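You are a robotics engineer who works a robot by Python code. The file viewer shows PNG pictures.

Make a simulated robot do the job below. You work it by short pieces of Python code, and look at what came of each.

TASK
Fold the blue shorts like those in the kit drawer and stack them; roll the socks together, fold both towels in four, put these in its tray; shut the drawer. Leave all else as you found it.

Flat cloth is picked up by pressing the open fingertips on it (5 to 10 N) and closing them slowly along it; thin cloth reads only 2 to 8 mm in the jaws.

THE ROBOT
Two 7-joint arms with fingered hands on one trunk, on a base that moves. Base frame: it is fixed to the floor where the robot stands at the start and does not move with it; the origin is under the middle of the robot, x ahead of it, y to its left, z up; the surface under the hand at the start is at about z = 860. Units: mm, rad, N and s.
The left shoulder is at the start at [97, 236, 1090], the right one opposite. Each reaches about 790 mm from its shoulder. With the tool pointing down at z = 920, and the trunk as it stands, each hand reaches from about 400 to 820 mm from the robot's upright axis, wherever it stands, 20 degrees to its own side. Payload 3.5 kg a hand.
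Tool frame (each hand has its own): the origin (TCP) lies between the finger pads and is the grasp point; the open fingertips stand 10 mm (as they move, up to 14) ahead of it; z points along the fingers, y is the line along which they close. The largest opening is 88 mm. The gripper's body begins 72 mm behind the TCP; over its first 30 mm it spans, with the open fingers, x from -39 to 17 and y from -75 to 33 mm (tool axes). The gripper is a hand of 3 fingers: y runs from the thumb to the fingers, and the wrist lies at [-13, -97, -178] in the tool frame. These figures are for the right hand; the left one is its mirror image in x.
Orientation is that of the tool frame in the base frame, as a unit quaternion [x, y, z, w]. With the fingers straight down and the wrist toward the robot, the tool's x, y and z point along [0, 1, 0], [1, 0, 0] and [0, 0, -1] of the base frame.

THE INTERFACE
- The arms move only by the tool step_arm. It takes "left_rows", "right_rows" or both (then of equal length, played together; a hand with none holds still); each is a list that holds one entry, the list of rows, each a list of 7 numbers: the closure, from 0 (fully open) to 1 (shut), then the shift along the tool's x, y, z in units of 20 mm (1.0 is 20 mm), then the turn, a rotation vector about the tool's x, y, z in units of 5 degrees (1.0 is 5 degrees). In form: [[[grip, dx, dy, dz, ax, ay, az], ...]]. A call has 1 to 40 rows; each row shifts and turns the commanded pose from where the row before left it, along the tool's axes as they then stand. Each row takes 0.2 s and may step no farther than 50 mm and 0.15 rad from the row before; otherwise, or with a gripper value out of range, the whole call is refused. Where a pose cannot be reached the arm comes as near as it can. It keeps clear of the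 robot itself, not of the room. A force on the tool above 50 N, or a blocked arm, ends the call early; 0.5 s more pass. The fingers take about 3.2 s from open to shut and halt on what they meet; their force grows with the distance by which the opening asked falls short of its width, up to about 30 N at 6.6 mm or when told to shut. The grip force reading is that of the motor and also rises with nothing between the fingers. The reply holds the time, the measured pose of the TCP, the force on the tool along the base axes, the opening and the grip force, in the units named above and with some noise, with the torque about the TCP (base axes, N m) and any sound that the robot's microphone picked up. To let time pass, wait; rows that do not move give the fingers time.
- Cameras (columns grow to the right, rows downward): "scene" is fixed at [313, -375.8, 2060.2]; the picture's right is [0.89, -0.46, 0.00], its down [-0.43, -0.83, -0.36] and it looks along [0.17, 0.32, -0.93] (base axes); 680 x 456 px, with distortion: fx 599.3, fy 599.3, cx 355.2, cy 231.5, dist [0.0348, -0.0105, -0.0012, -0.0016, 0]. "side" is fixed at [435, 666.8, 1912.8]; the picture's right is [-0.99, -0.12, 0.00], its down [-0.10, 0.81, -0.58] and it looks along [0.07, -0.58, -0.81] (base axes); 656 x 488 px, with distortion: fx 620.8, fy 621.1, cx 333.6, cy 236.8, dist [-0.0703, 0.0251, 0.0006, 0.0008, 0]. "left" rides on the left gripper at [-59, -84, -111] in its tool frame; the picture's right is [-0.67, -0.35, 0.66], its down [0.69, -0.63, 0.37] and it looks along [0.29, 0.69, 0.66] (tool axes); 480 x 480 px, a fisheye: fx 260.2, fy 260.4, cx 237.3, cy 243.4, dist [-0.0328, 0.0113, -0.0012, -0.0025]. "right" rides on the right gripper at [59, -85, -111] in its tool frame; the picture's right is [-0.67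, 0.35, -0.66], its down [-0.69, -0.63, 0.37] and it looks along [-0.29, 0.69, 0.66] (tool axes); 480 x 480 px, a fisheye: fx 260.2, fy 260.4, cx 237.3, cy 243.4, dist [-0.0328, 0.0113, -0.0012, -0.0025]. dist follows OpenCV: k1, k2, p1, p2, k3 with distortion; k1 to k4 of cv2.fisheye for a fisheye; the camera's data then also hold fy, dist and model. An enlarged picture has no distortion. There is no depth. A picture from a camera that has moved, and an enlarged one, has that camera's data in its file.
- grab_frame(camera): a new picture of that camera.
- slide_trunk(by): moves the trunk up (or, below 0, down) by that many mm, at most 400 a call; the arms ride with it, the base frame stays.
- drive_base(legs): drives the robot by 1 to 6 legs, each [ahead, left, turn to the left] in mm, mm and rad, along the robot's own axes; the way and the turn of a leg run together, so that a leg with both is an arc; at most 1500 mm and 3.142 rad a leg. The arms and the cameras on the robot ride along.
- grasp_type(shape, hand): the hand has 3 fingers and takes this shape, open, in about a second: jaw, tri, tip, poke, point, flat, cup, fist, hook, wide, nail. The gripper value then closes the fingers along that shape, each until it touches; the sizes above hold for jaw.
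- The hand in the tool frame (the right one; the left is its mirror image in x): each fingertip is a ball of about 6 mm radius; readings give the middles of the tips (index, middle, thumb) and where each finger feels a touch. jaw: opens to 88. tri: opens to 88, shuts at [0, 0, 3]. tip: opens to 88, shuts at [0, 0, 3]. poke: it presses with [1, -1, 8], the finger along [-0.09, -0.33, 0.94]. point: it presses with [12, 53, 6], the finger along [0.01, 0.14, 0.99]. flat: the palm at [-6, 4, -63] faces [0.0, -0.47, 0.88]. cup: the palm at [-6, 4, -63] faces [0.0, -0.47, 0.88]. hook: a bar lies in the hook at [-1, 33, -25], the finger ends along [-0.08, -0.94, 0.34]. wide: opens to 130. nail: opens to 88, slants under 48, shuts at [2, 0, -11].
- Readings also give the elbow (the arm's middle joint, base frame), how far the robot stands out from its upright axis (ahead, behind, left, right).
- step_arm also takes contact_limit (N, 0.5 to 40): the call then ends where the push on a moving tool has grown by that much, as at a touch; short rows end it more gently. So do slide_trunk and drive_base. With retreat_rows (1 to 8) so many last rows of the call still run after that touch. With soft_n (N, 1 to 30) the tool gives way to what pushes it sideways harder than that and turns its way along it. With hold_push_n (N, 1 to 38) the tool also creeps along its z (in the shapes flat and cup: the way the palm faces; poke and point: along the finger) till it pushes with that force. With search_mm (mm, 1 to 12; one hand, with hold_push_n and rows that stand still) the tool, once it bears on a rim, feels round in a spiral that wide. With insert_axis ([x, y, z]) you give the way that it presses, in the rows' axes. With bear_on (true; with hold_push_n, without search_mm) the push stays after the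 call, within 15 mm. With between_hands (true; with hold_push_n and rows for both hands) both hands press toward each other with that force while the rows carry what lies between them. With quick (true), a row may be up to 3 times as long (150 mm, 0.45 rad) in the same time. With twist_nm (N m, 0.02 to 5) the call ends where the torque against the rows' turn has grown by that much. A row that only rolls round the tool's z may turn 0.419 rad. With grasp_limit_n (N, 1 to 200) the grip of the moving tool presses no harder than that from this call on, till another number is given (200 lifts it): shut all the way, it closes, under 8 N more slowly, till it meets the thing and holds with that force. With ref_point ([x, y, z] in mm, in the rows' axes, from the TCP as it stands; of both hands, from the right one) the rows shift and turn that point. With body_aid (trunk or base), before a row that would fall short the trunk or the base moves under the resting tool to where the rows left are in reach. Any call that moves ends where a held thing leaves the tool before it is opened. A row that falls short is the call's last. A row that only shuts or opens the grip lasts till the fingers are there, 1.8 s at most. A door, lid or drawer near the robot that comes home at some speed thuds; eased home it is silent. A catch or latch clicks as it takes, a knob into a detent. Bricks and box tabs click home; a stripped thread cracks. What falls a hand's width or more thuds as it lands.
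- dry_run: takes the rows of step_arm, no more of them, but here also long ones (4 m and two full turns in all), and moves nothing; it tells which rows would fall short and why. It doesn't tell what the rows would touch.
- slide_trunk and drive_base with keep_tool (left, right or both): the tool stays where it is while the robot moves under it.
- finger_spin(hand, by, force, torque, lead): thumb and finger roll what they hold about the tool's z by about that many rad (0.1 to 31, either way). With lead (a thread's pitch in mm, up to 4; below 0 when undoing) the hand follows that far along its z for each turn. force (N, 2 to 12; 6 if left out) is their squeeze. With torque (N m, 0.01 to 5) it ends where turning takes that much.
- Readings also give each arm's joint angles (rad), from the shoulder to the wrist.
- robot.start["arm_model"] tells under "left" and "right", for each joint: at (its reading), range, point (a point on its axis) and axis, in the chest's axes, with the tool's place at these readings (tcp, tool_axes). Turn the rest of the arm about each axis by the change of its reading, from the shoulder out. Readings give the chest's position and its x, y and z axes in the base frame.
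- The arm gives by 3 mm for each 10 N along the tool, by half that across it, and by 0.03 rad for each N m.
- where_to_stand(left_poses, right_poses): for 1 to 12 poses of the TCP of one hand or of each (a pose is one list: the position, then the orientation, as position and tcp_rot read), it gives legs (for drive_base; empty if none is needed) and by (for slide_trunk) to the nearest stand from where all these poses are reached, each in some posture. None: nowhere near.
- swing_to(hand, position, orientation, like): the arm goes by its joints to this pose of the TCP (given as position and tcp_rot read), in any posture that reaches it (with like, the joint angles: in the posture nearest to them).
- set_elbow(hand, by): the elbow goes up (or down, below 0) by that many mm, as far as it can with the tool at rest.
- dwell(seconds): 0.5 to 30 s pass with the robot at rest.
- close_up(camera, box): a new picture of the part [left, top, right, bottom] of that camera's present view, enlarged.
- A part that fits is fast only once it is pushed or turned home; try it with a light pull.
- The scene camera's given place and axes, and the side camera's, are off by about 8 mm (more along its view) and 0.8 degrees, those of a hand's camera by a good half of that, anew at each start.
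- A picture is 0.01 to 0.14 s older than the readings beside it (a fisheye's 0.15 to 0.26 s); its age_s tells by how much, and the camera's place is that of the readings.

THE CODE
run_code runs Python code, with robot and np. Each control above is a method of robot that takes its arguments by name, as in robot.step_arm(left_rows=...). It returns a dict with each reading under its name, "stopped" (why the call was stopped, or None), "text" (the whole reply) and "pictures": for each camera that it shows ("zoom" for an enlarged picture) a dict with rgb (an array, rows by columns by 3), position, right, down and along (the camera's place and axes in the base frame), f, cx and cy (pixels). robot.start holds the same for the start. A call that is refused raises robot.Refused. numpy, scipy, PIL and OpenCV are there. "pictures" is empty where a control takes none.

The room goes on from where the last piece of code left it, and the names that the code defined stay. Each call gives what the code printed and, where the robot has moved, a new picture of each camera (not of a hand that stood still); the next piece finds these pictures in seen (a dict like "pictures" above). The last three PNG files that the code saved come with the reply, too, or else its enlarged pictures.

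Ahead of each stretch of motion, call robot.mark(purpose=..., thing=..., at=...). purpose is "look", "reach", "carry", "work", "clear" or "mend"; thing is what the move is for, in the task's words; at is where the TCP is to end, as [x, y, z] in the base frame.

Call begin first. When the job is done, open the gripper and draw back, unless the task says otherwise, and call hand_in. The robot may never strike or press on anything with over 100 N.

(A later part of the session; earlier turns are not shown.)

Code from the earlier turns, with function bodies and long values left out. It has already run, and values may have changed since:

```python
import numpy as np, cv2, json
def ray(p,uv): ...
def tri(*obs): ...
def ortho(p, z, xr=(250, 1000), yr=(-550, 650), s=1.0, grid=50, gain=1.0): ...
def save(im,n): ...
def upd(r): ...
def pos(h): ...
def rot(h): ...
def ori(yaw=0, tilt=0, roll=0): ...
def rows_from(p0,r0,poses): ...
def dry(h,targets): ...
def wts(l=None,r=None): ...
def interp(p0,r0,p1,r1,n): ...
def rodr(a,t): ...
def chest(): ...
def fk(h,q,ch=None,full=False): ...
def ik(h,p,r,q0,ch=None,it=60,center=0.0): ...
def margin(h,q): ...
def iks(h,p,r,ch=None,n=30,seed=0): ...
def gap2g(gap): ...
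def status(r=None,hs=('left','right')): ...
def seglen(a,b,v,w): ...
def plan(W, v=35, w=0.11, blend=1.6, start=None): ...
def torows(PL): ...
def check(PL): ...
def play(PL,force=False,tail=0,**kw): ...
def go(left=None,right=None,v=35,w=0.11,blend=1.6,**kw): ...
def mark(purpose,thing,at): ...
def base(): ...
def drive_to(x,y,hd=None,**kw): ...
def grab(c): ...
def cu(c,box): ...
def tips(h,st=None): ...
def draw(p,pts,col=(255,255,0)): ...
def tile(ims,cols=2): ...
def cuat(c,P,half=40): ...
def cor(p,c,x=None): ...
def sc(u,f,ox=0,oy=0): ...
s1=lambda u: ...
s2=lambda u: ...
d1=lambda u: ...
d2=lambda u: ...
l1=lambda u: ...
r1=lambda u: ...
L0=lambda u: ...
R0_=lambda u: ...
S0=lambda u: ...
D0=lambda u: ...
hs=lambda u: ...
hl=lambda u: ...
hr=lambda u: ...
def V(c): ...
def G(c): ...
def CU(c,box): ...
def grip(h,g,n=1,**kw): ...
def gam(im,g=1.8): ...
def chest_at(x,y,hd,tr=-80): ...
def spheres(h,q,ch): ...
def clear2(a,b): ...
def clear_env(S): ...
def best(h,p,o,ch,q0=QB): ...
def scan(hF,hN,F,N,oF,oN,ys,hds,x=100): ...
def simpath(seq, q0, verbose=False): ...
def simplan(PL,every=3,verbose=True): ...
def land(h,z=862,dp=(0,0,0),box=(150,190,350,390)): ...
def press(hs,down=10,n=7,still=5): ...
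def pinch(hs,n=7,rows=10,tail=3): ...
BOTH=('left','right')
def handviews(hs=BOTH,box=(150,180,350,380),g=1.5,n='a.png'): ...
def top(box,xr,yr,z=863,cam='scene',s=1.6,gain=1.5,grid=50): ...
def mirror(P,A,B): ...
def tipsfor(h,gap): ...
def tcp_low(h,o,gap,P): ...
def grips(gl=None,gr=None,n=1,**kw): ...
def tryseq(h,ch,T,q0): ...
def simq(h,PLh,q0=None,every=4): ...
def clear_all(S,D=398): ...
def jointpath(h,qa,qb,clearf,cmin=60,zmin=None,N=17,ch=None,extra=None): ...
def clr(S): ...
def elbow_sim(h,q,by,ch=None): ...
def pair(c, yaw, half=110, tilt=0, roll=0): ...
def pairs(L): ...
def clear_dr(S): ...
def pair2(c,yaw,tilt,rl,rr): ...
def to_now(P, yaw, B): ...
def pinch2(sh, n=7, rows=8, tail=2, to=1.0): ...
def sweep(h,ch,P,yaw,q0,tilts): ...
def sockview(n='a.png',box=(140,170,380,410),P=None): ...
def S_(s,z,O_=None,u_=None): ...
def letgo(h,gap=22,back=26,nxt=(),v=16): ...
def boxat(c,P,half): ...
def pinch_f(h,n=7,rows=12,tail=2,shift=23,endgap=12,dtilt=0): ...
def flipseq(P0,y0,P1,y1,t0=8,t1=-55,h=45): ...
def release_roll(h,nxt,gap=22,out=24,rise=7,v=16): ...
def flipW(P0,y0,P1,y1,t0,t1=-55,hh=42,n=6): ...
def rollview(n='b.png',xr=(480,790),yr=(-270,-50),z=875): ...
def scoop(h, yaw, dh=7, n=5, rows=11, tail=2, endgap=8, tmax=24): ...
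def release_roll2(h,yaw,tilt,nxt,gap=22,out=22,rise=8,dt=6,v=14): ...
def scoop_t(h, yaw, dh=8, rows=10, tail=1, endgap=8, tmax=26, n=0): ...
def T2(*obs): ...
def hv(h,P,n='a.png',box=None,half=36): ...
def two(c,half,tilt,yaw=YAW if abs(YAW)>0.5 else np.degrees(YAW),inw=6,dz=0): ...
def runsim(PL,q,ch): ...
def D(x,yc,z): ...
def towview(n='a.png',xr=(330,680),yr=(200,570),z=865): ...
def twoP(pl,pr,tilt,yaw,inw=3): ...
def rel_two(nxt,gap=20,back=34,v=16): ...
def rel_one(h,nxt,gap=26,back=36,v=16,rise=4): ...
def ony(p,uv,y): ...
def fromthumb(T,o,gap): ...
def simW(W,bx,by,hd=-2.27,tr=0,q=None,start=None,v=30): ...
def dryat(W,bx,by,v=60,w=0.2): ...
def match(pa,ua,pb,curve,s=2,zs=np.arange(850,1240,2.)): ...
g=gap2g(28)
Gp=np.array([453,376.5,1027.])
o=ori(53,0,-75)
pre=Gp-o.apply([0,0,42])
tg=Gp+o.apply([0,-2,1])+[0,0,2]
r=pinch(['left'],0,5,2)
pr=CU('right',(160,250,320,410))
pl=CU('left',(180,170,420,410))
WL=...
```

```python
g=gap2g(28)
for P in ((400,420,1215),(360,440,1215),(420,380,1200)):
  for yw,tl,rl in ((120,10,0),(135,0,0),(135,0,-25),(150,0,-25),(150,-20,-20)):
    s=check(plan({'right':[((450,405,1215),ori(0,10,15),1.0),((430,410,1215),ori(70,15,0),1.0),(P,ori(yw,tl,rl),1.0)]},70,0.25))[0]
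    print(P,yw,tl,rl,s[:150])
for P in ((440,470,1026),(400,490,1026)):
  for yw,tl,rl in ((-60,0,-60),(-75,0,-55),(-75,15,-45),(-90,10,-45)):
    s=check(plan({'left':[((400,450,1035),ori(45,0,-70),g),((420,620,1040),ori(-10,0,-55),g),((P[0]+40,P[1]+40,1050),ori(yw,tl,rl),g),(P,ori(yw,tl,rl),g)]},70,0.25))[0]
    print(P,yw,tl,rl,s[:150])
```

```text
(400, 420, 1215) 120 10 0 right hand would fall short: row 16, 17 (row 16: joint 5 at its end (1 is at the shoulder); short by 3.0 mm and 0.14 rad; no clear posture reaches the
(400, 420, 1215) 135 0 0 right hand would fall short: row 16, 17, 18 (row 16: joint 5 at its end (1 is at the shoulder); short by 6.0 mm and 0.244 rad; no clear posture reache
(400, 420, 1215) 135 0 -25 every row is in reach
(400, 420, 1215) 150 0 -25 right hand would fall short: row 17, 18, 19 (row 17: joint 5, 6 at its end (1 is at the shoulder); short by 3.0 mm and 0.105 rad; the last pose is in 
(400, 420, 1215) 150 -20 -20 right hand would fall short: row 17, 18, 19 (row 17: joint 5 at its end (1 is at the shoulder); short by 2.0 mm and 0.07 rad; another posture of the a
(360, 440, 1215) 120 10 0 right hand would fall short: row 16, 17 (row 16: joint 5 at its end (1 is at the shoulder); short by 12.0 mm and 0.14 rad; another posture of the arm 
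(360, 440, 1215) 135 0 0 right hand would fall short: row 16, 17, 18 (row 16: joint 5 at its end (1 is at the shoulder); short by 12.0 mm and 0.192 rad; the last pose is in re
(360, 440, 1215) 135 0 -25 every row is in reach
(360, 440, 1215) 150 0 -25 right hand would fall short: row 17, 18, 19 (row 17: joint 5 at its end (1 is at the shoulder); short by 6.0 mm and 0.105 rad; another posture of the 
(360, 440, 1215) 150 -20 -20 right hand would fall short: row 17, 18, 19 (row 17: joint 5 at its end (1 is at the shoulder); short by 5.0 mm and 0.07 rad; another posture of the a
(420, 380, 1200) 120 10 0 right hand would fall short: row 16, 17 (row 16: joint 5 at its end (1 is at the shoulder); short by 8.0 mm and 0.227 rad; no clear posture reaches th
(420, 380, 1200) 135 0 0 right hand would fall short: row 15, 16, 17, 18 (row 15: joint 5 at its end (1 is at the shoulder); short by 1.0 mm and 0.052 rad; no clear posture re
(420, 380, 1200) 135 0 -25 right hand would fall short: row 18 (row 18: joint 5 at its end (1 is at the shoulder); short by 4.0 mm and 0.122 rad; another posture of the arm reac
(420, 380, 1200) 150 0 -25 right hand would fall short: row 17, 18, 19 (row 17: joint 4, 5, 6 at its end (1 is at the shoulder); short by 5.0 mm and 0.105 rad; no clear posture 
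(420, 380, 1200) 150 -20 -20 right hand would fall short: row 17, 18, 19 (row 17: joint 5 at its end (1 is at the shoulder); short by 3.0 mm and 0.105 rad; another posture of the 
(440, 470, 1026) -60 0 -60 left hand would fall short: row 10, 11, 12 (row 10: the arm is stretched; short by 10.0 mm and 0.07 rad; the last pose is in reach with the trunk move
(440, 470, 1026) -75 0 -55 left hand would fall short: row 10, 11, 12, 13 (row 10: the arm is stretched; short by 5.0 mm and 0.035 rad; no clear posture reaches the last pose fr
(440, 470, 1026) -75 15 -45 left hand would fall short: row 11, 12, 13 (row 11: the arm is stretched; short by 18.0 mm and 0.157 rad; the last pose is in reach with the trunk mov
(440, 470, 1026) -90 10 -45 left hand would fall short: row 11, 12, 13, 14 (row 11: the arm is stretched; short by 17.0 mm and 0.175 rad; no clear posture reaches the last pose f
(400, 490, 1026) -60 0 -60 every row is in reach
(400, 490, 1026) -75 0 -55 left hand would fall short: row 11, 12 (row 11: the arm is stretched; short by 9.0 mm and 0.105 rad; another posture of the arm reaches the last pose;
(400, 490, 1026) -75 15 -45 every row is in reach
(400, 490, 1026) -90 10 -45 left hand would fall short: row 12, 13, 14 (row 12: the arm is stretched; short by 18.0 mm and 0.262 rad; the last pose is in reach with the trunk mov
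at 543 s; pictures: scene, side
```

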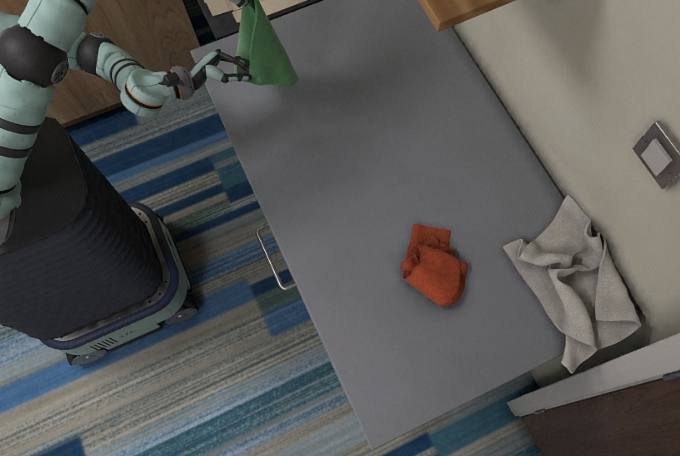

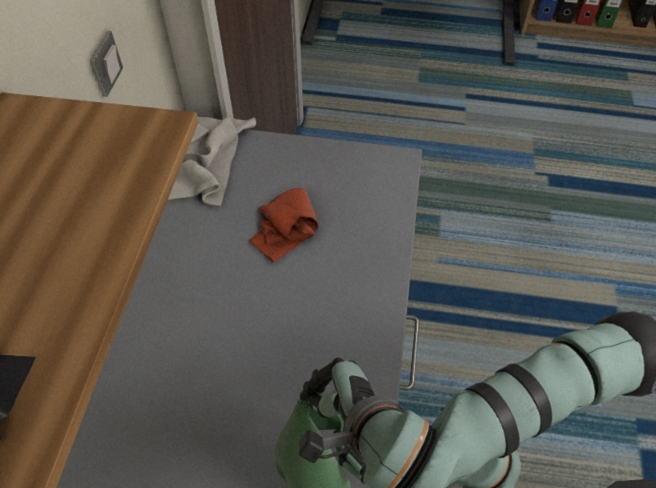

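```python
g=gap2g(28); o=rot('left'); p=pos('left')
PL0={'left':[(p,o,g)]*3,'right':[(pos('right'),rot('right'),1.0)]*3}
st={h:PL0[h][-1] for h in BOTH}
W={'left':[(p-o.apply([0,0,50]),o,g),((365,480,1040),ori(38,0,-68),g),((370,600,1050),ori(0,0,-55),g),((400,625,1060),ori(-30,0,-55),g),((420,590,1062),ori(-55,0,-58),g)],
   'right':[(pos('right'),rot('right'),1.0),((490,400,1215),ori(-75,2,32),1.0),((450,405,1218),ori(0,10,15),1.0),((405,425,1220),ori(70,12,-5),1.0),((360,440,1220),ori(135,0,-25),1.0)]}
P1=plan(W,30,0.12,start=st); PL={h:PL0[h]+P1[h] for h in BOTH}
print(len(PL['left']),check(PL),simplan(PL,verbose=False))
```

```text
40 ['every row is in reach'] [131.44 146.32   0.02]
at 543 s; pictures: scene, side
```

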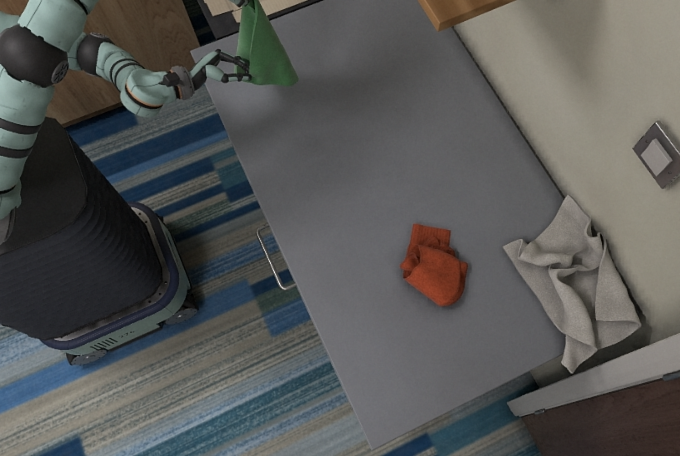

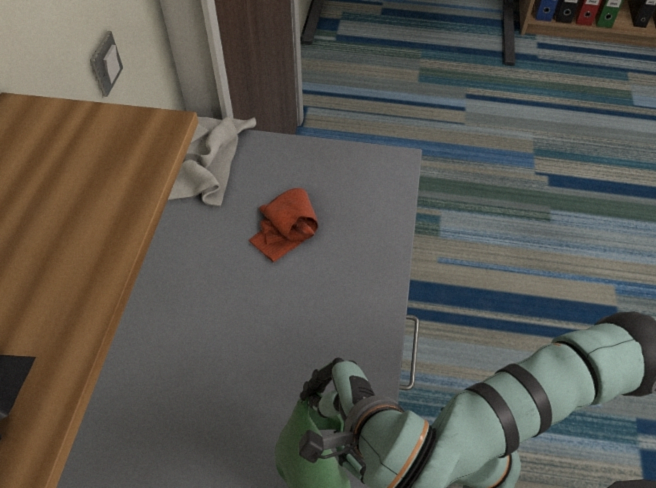

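```python
mark('mend','green towel',(420,590,1062))
r=play(PL); status(r,BOTH)
r=upd(robot.dwell(seconds=0.8))
ps=CU('scene',[130,0,290,140])
save(tile([cv2.resize(gam(ps['rgb'],1.4),(800,640)),cv2.resize(gam(G('left')['rgb'],1.4),(640,640)),cv2.resize(gam(G('right')['rgb'],1.4),(640,640))],2),'a.png')
```

```text
stopped: None | t 552.2 {"left joints allow a turn about the tool's z of": [0.524, -1.396], "right joints allow a turn about the tool's z of": [3.665, 0.0]}
left p [421.3, 589.8, 1061.6] F [-0.1, -1.9, -0.2] gap 28.6 gf 0.1 q [1.38, 0.57, -0.17, 0.93, 2.61, -2.22, 0.88] el [229.0, 802.0, 1034.0]
right p [360.3, 442.3, 1218.5] F [0.2, -0.5, 0.9] gap 0.0 gf 29.9 q [1.87, 0.59, -0.4, 1.07, 2.86, -2.46, -0.37] el [215.0, 214.0, 1178.0]
base [-159.9, 502.9, -0.038] trunk [-174.0, 281.0]
at 553 s; pictures: scene, right, left, side, a.png
```

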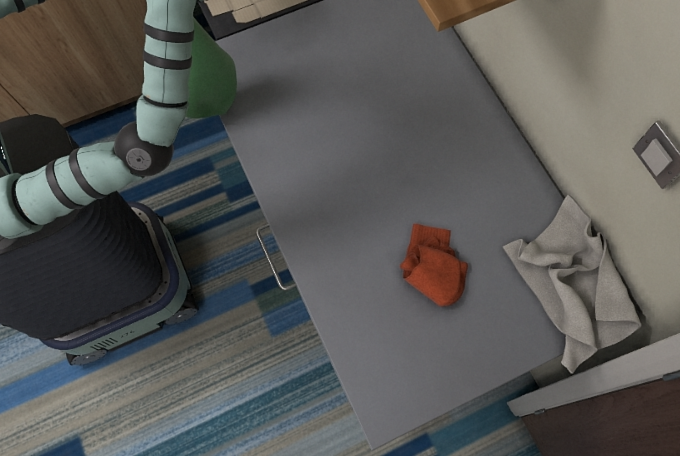

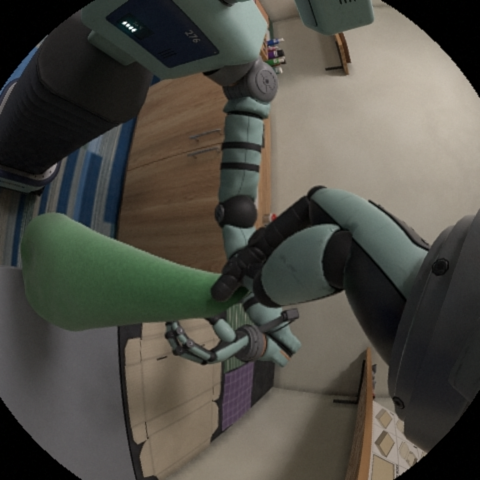

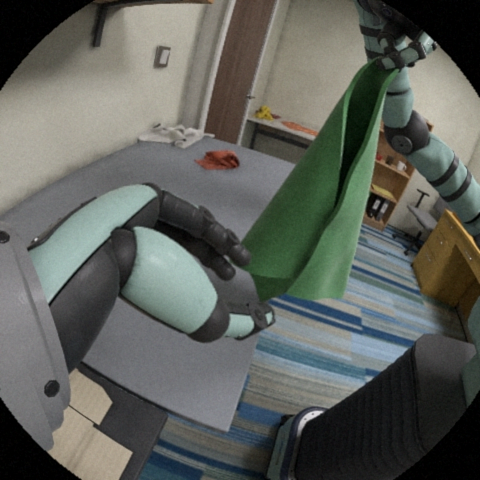

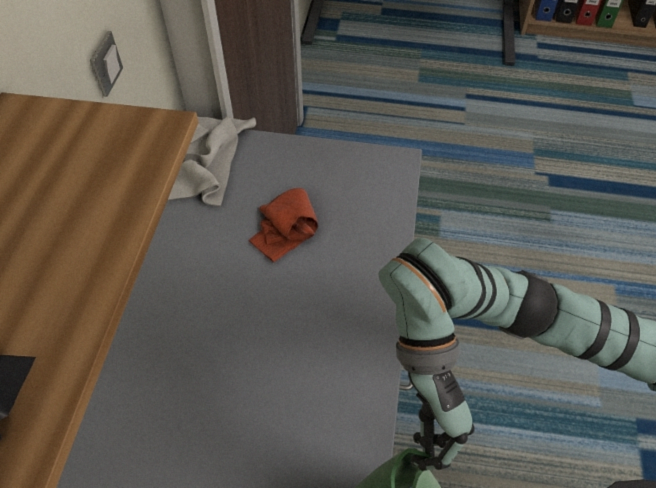

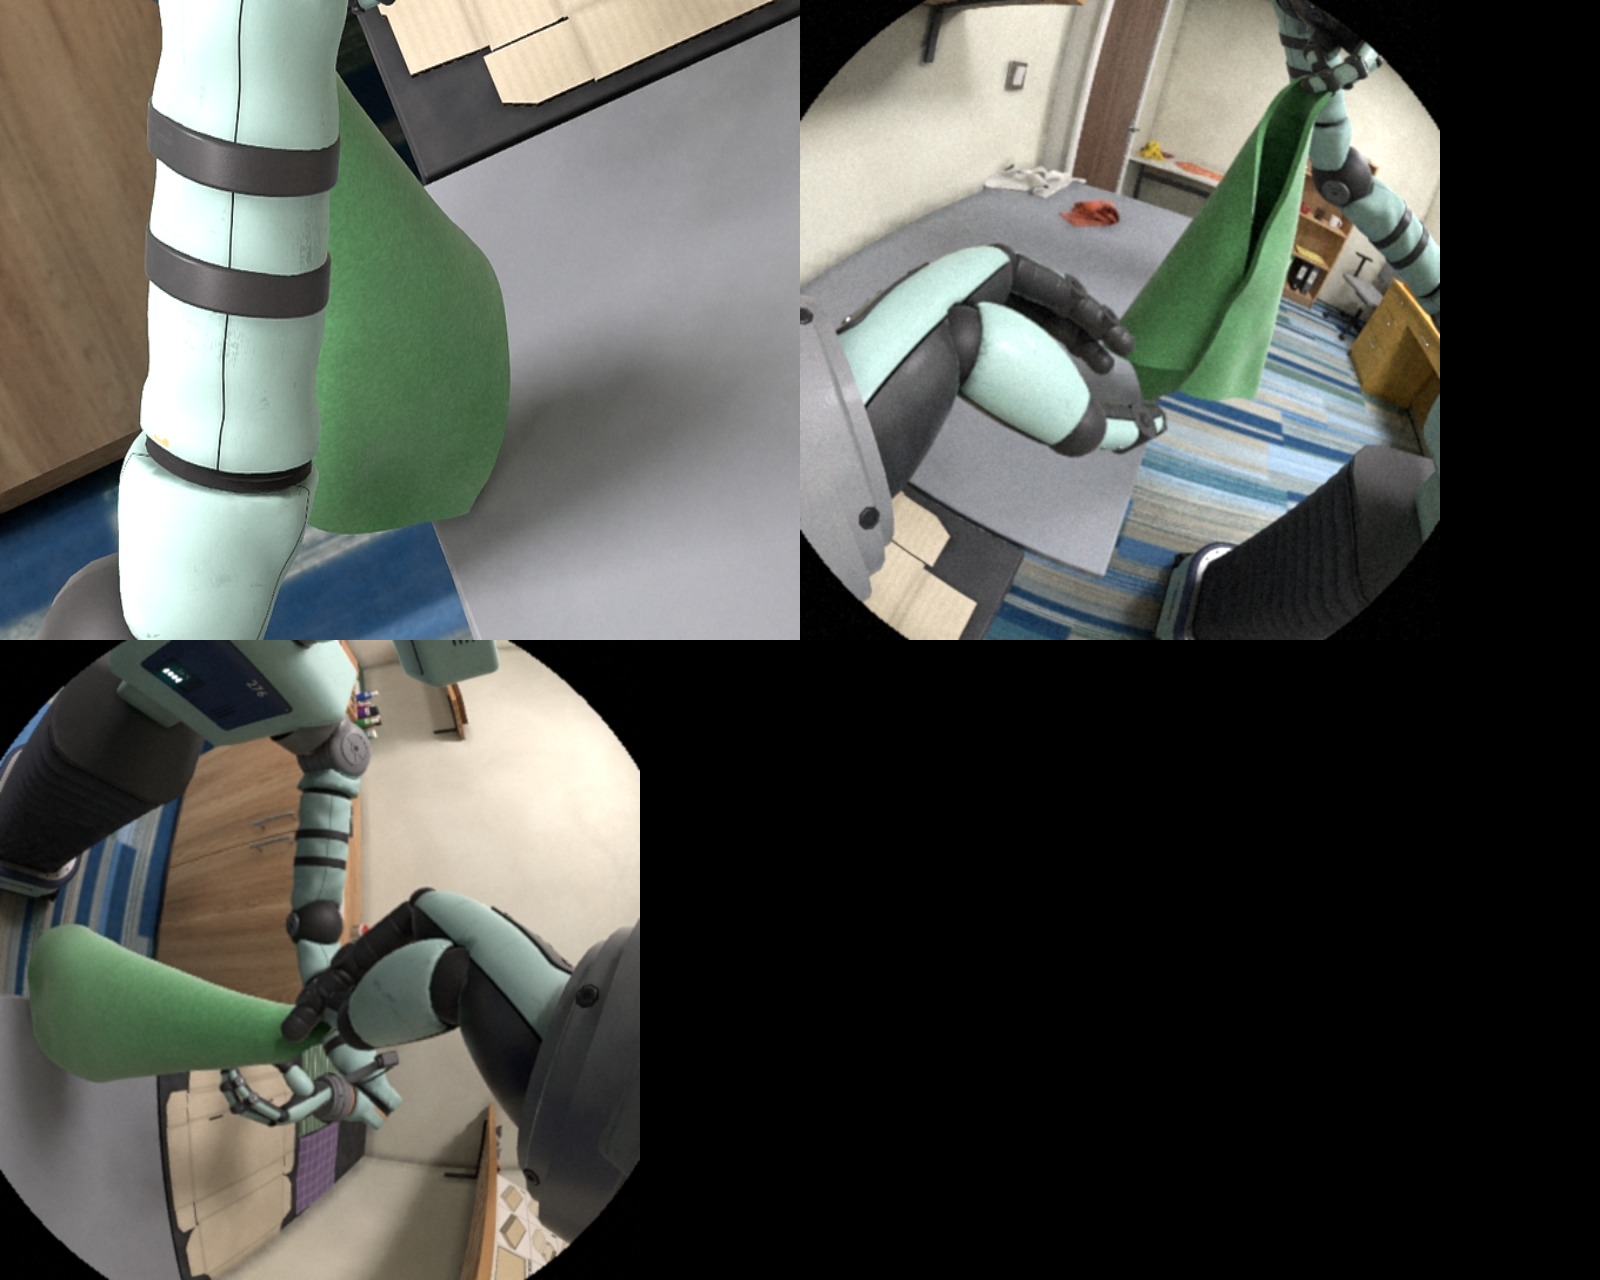

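```python
pl1=CU('left',(220,130,400,320))
save(cv2.resize(gam(pl1['rgb'],1.6),None,fx=2,fy=2),'a.png'); print(pl1['position'])
```

```text
[ 424.63294293  693.49367608 1163.63789665]
at 554 s; pictures: a.png
```

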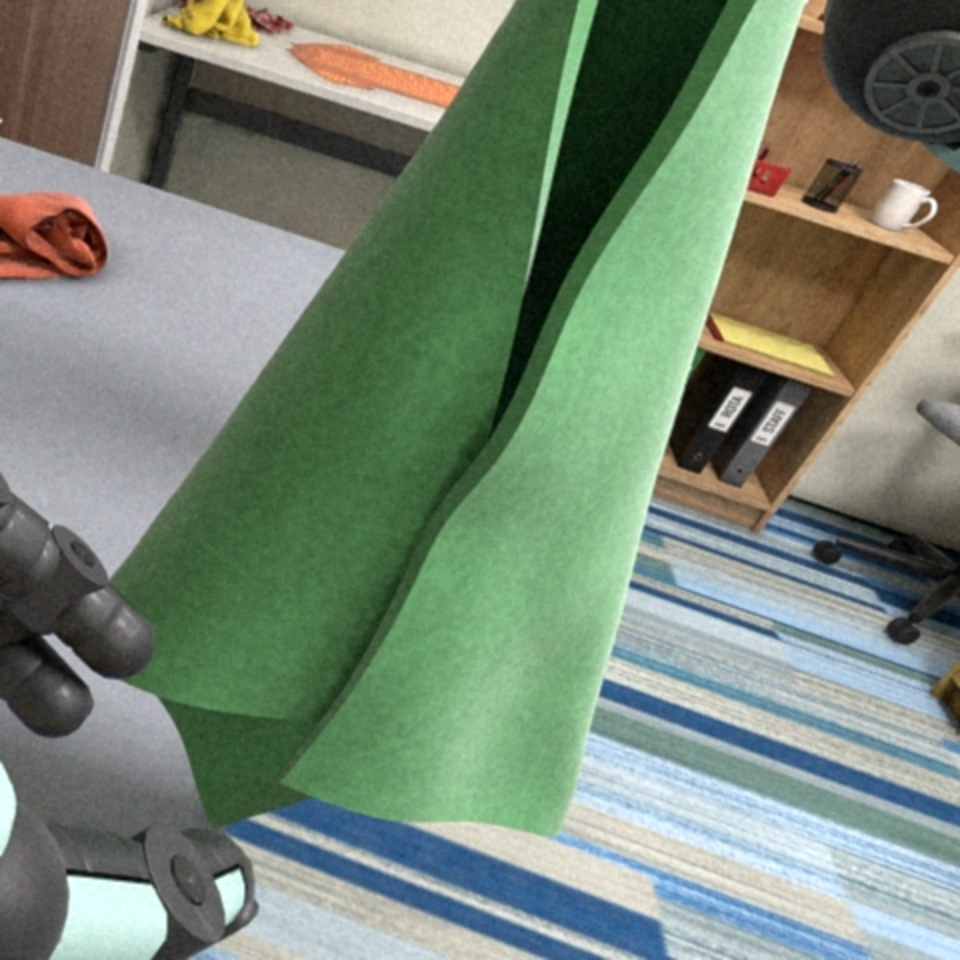

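```python
B=pos('right')
for nm,u in [('corner',(283,780)),('inner low',(290,720)),('inner left',(110,600)),('right bottom',(555,835)),('lowest',(215,828)),('edge mid',(450,505)),('edge up',(590,240))]:
    o_,d=ray(pl1,np.array(u)/2); print(nm,[(ony(pl1,np.array(u)/2,y).round().tolist(),round(np.linalg.norm(ony(pl1,np.array(u)/2,y)-B))) for y in (520,500,480,460,440)])
```

```text
corner [([385.0, 520.0, 999.0], 234), ([380.0, 500.0, 980.0], 246), ([376.0, 480.0, 961.0], 261), ([371.0, 460.0, 942.0], 277), ([366.0, 440.0, 923.0], 296)]
inner low [([389.0, 520.0, 1016.0], 219), ([385.0, 500.0, 999.0], 228), ([381.0, 480.0, 982.0], 240), ([377.0, 460.0, 965.0], 254), ([373.0, 440.0, 948.0], 270)]
inner left [([434.0, 520.0, 1031.0], 216), ([435.0, 500.0, 1016.0], 223), ([436.0, 480.0, 1001.0], 234), ([437.0, 460.0, 985.0], 246), ([438.0, 440.0, 970.0], 260)]
right bottom [([327.0, 520.0, 1010.0], 225), ([316.0, 500.0, 992.0], 238), ([305.0, 480.0, 975.0], 253), ([294.0, 460.0, 957.0], 270), ([282.0, 440.0, 939.0], 290)]
lowest [([394.0, 520.0, 977.0], 256), ([390.0, 500.0, 955.0], 271), ([387.0, 480.0, 934.0], 288), ([383.0, 460.0, 912.0], 308), ([380.0, 440.0, 891.0], 328)]
edge mid [([380.0, 520.0, 1076.0], 163), ([375.0, 500.0, 1066.0], 163), ([370.0, 480.0, 1056.0], 167), ([365.0, 460.0, 1046.0], 173), ([360.0, 440.0, 1036.0], 182)]
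edge up [([380.0, 520.0, 1126.0], 122), ([375.0, 500.0, 1122.0], 114), ([370.0, 480.0, 1117.0], 108), ([365.0, 460.0, 1113.0], 107), ([360.0, 440.0, 1108.0], 110)]
at 554 s; pictures: none, as the robot has not moved
```

```python
mark('mend','green towel',(432,578,1028))
r=go(left=[((432,578,1028),ori(-58,0,-60),g)],v=20,tail=2); status(r,['left'])
pl2=CU('left',(220,110,400,300))
save(cv2.resize(gam(pl2['rgb'],1.6),None,fx=2,fy=2),'a.png'); print(pl2['position'])
```

```text
stopped: None | t 555.5 {'left_mean force': [-0.58, -0.31, 1.81], 'right_mean force': [-0.06, 0.17, 0.8], "left joints allow a turn about the tool's z of": [0.349, -1.571]}
left p [431.8, 577.3, 1028.1] F [-0.4, -0.3, 1.9] gap 28.6 gf 0.1 q [1.43, 0.5, -0.18, 0.72, 2.61, -2.29, 0.76] el [236.0, 777.0, 1039.0]
base [-160.0, 502.9, -0.038] trunk [-174.0, 281.0]
[ 443.96058864  681.74968996 1128.89746519]
at 556 s; pictures: scene, left, side, a.png
```

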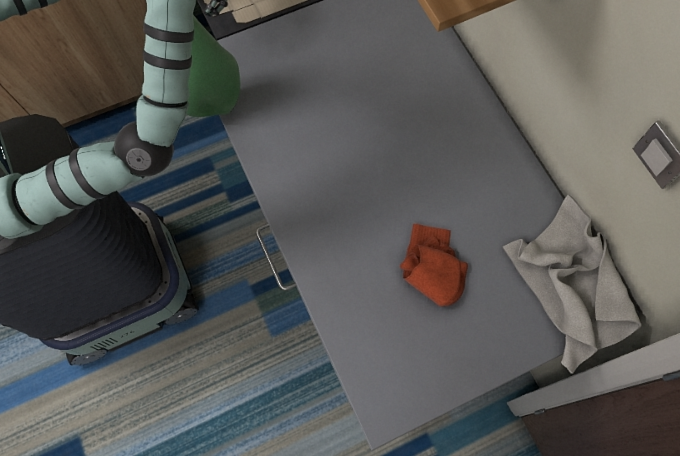

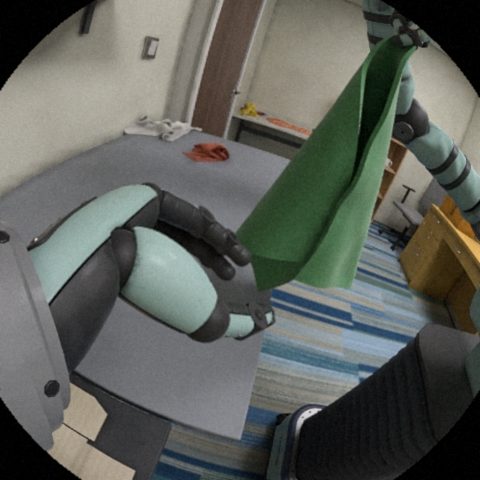

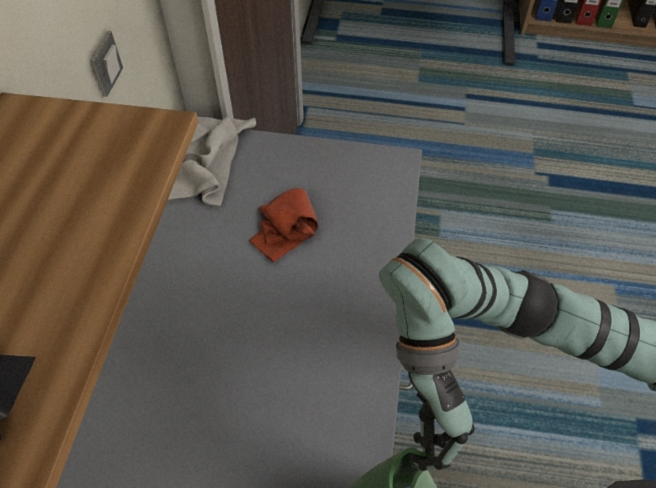

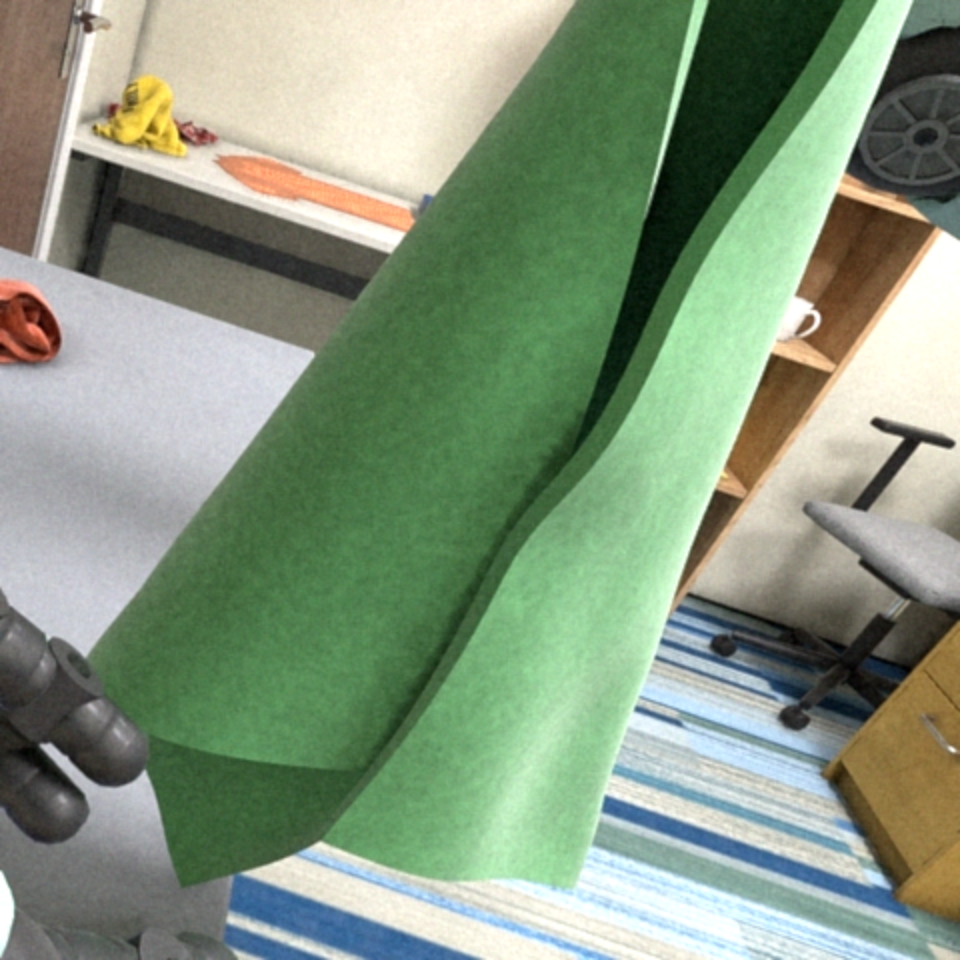

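```python
print(T2((pl1,(283,780),2),(pl2,(322,838),2)), T2((pl1,(555,835),2),(pl2,(575,888),2)), T2((pl1,(215,828),2),(pl2,(183,886),2)))
r=upd(robot.dwell(seconds=1.5))
pl3=CU('left',(220,110,400,300)); pr3=G('right'); ps3=CU('scene',[150,0,270,130])
save(tile([cv2.resize(gam(pl3['rgb'],1.6),(960,960))],1),'a.png')
save(tile([cv2.resize(gam(ps3['rgb'],1.5),(800,640)),cv2.resize(gam(CU('right',(10,180,260,400))['rgb'],1.5),(640,640))],2),'b.png')
```

```text
(array([376.9, 484.5, 965.8]), [0.5, 0.5]) (array([276.7, 427. , 929.5]), [1.6, 1.6]) (array([372.4, 360.2, 809.5]), [7.0, 7.0])
at 559 s; pictures: scene, side, a.png, b.png
```

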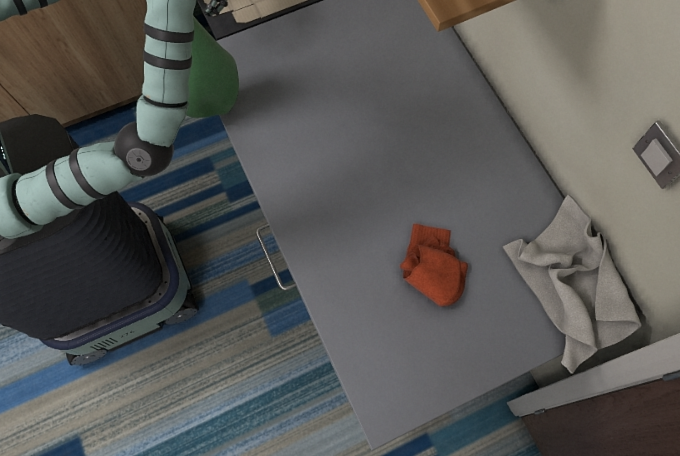

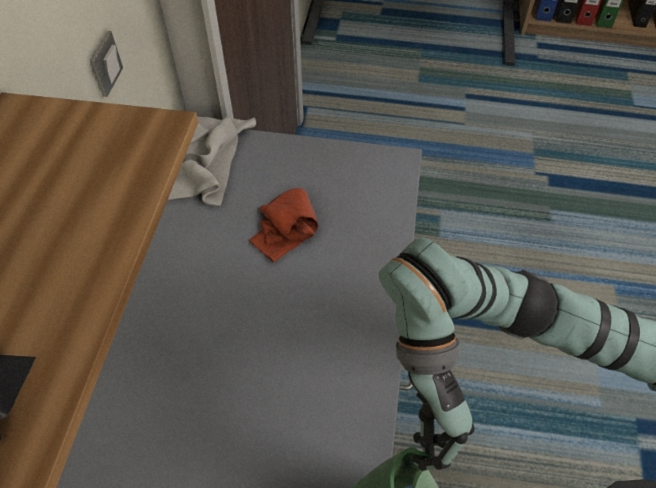

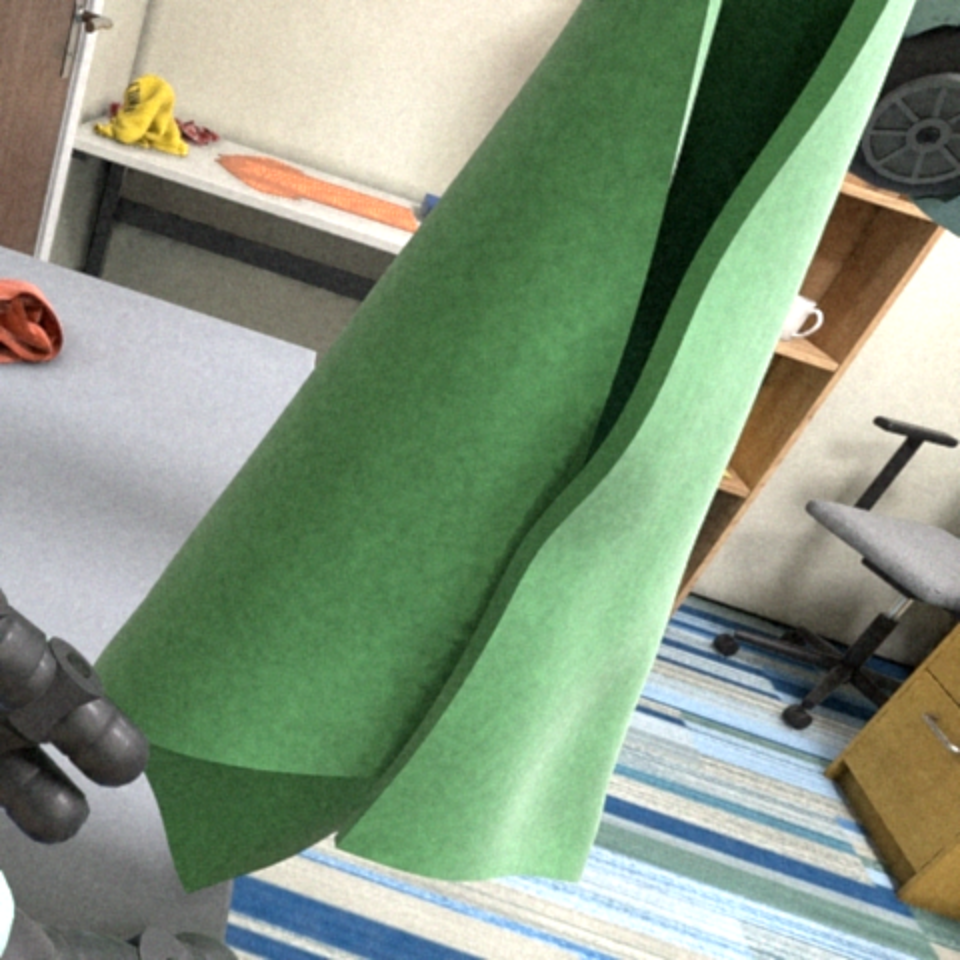

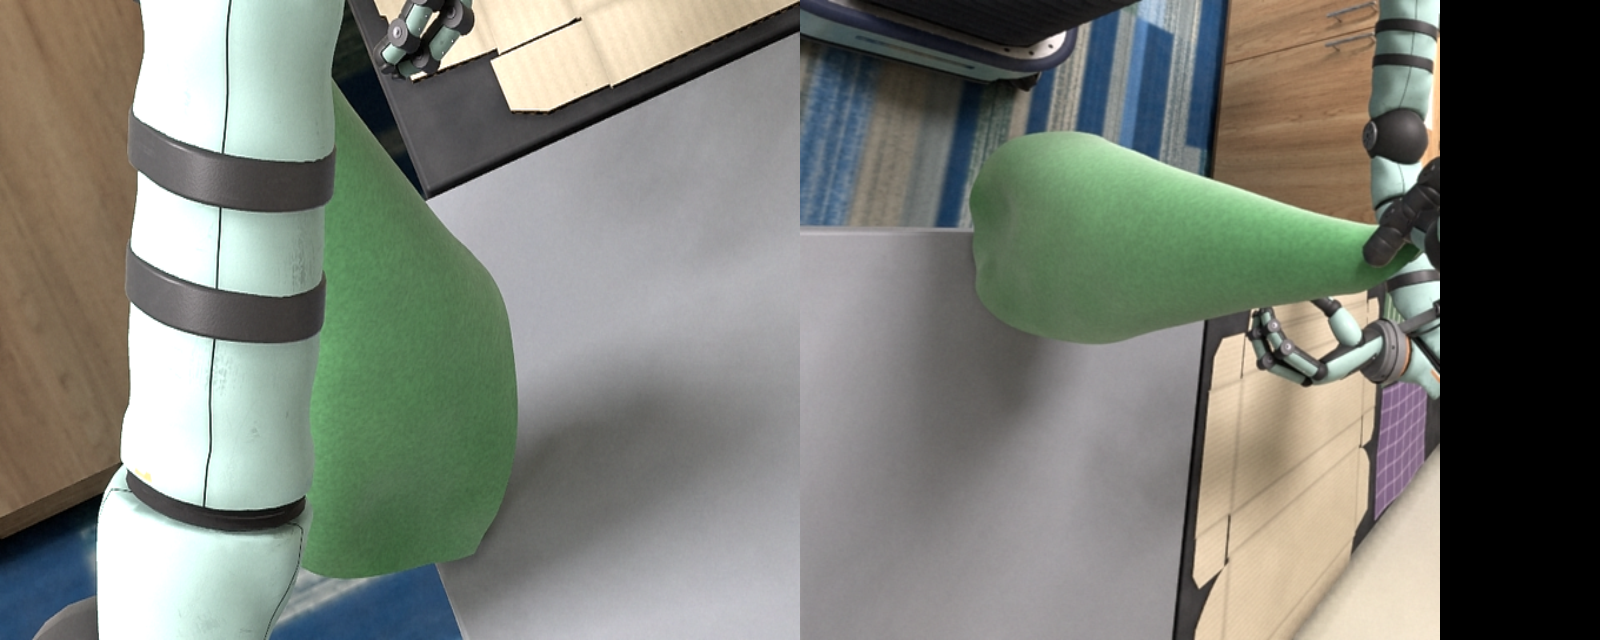

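```python
for y in (520,505,490): print(ony(pl3,np.array((337,845))/2,y), ony(pl3,np.array((350,775))/2,y-15))
g=gap2g(38); o=ori(-62,0,-86); C0=ony(pl3,np.array((337,845))/2,505); Gp=C0+[-8,0,7]; pre=Gp-o.apply([0,0,45])
PL=plan({'left':[(pre,o,g)]},20,0.11); print(pre,check(PL),check(plan({'left':[(pre,o,g),(Gp,o,g)]},20,0.11)))
```

```text
[386.  520.  995.1] [ 385.8  505.  1002.3]
[380.6 505.  982.7] [380.8 490.  991.5]
[375.3 490.  970.3] [375.9 475.  980.8]
[412.23585496 526.07475791 992.83904132] ['every row is in reach'] ['every row is in reach']
at 559 s; pictures: scene, side
```

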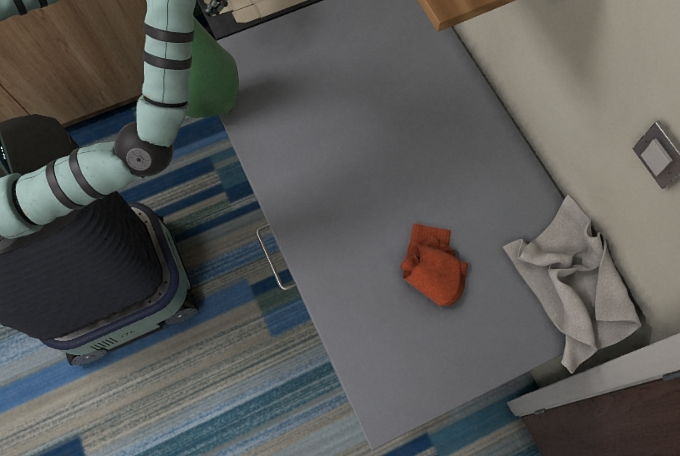

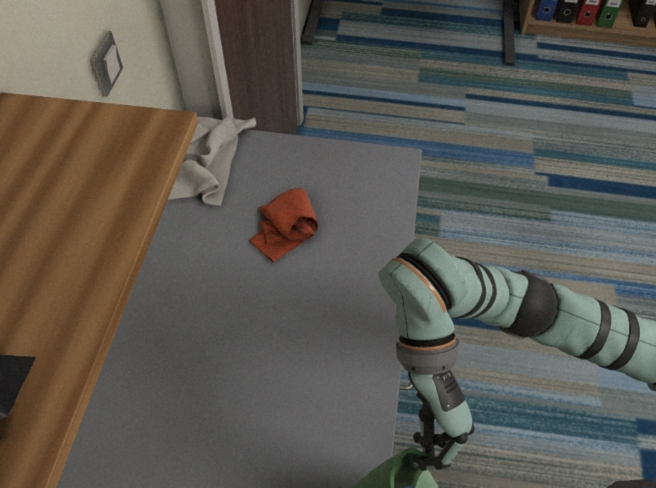

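```python
mark('mend','green towel',Gp)
r=go(left=[((416,536,988),o,g)],v=20,tail=2); status(r,['left'])
pl4=CU('left',(200,150,400,360)); pr4=CU('right',(10,200,260,400))
save(cv2.resize(gam(pl4['rgb'],1.6),None,fx=2,fy=2),'a.png'); print(pl4['position'])
save(tile([cv2.resize(gam(CU('scene',[150,0,270,130])['rgb'],1.5),(800,640)),cv2.resize(gam(pr4['rgb'],1.5),(640,640))],2),'b.png')
```

```text
DRY: ['left hand would fall short: row 6 (row 6: the arm is stretched; short by 5.0 mm and 0.035 rad; the last pose is in reach with the trunk moved by -100.0 mm; with body_aid the robot looks for a place from which the rows are in reach)']
Traceback (most recent call last):
  File "code219", line 2, in <module>
    r=go(left=[((416,536,988),o,g)],v=20,tail=2); status(r,['left'])
  File "code10", line 53, in go
    return play(plan(W,v,w,blend),**kw)
  File "code10", line 42, in play
    if not force: raise RuntimeError('would fall short')
                  ^^^^^^^^^^^^^^^^^^^^^^^^^^^^^^^^^^^^^^
RuntimeError: would fall short
at 559 s; pictures: scene, side
```

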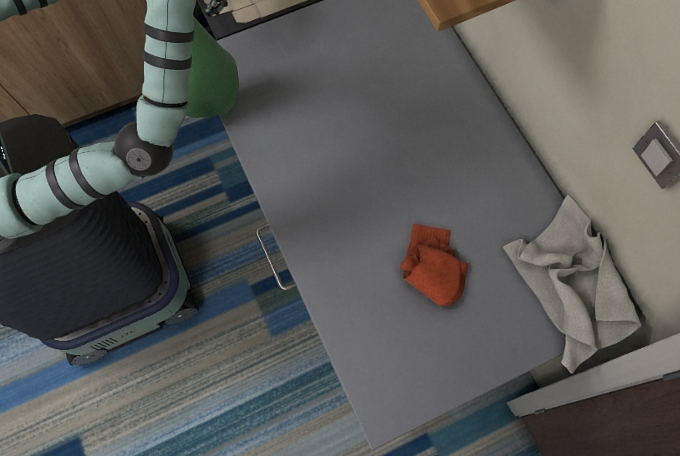

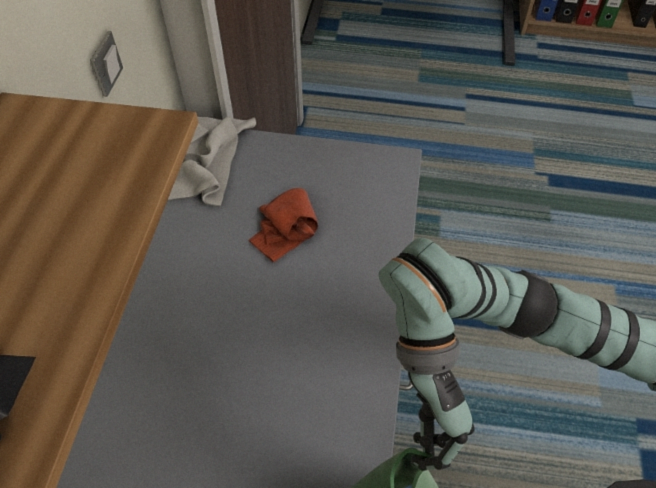

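```python
o=ori(-57,0,-86)
r=go(left=[((408,535,989),o,g)],v=20,tail=2); status(r,['left'])
pl4=CU('left',(200,150,400,360)); pr4=CU('right',(10,200,260,400))
save(cv2.resize(gam(pl4['rgb'],1.6),None,fx=2,fy=2),'a.png'); print(pl4['position'])
save(tile([cv2.resize(gam(CU('scene',[150,0,270,130])['rgb'],1.5),(800,640)),cv2.resize(gam(pr4['rgb'],1.5),(640,640))],2),'b.png')
```

```text
stopped: None | t 560.8 {'left_mean force': [1.29, -0.94, 1.51], 'right_mean force': [0.08, 1.11, 0.48], "left joints allow a turn about the tool's z of": [0.349, -1.222]}
left p [408.4, 534.6, 988.8] F [1.0, -0.9, 1.1] gap 36.7 gf 0.0 q [1.24, 0.31, 0.0, 0.74, 2.64, -2.22, 0.92] el [216.0, 747.0, 968.0]
base [-159.9, 502.9, -0.038] trunk [-174.0, 281.0]
[ 449.22898944  659.65668605 1051.26270046]
at 561 s; pictures: scene, left, side, a.png, b.png
```

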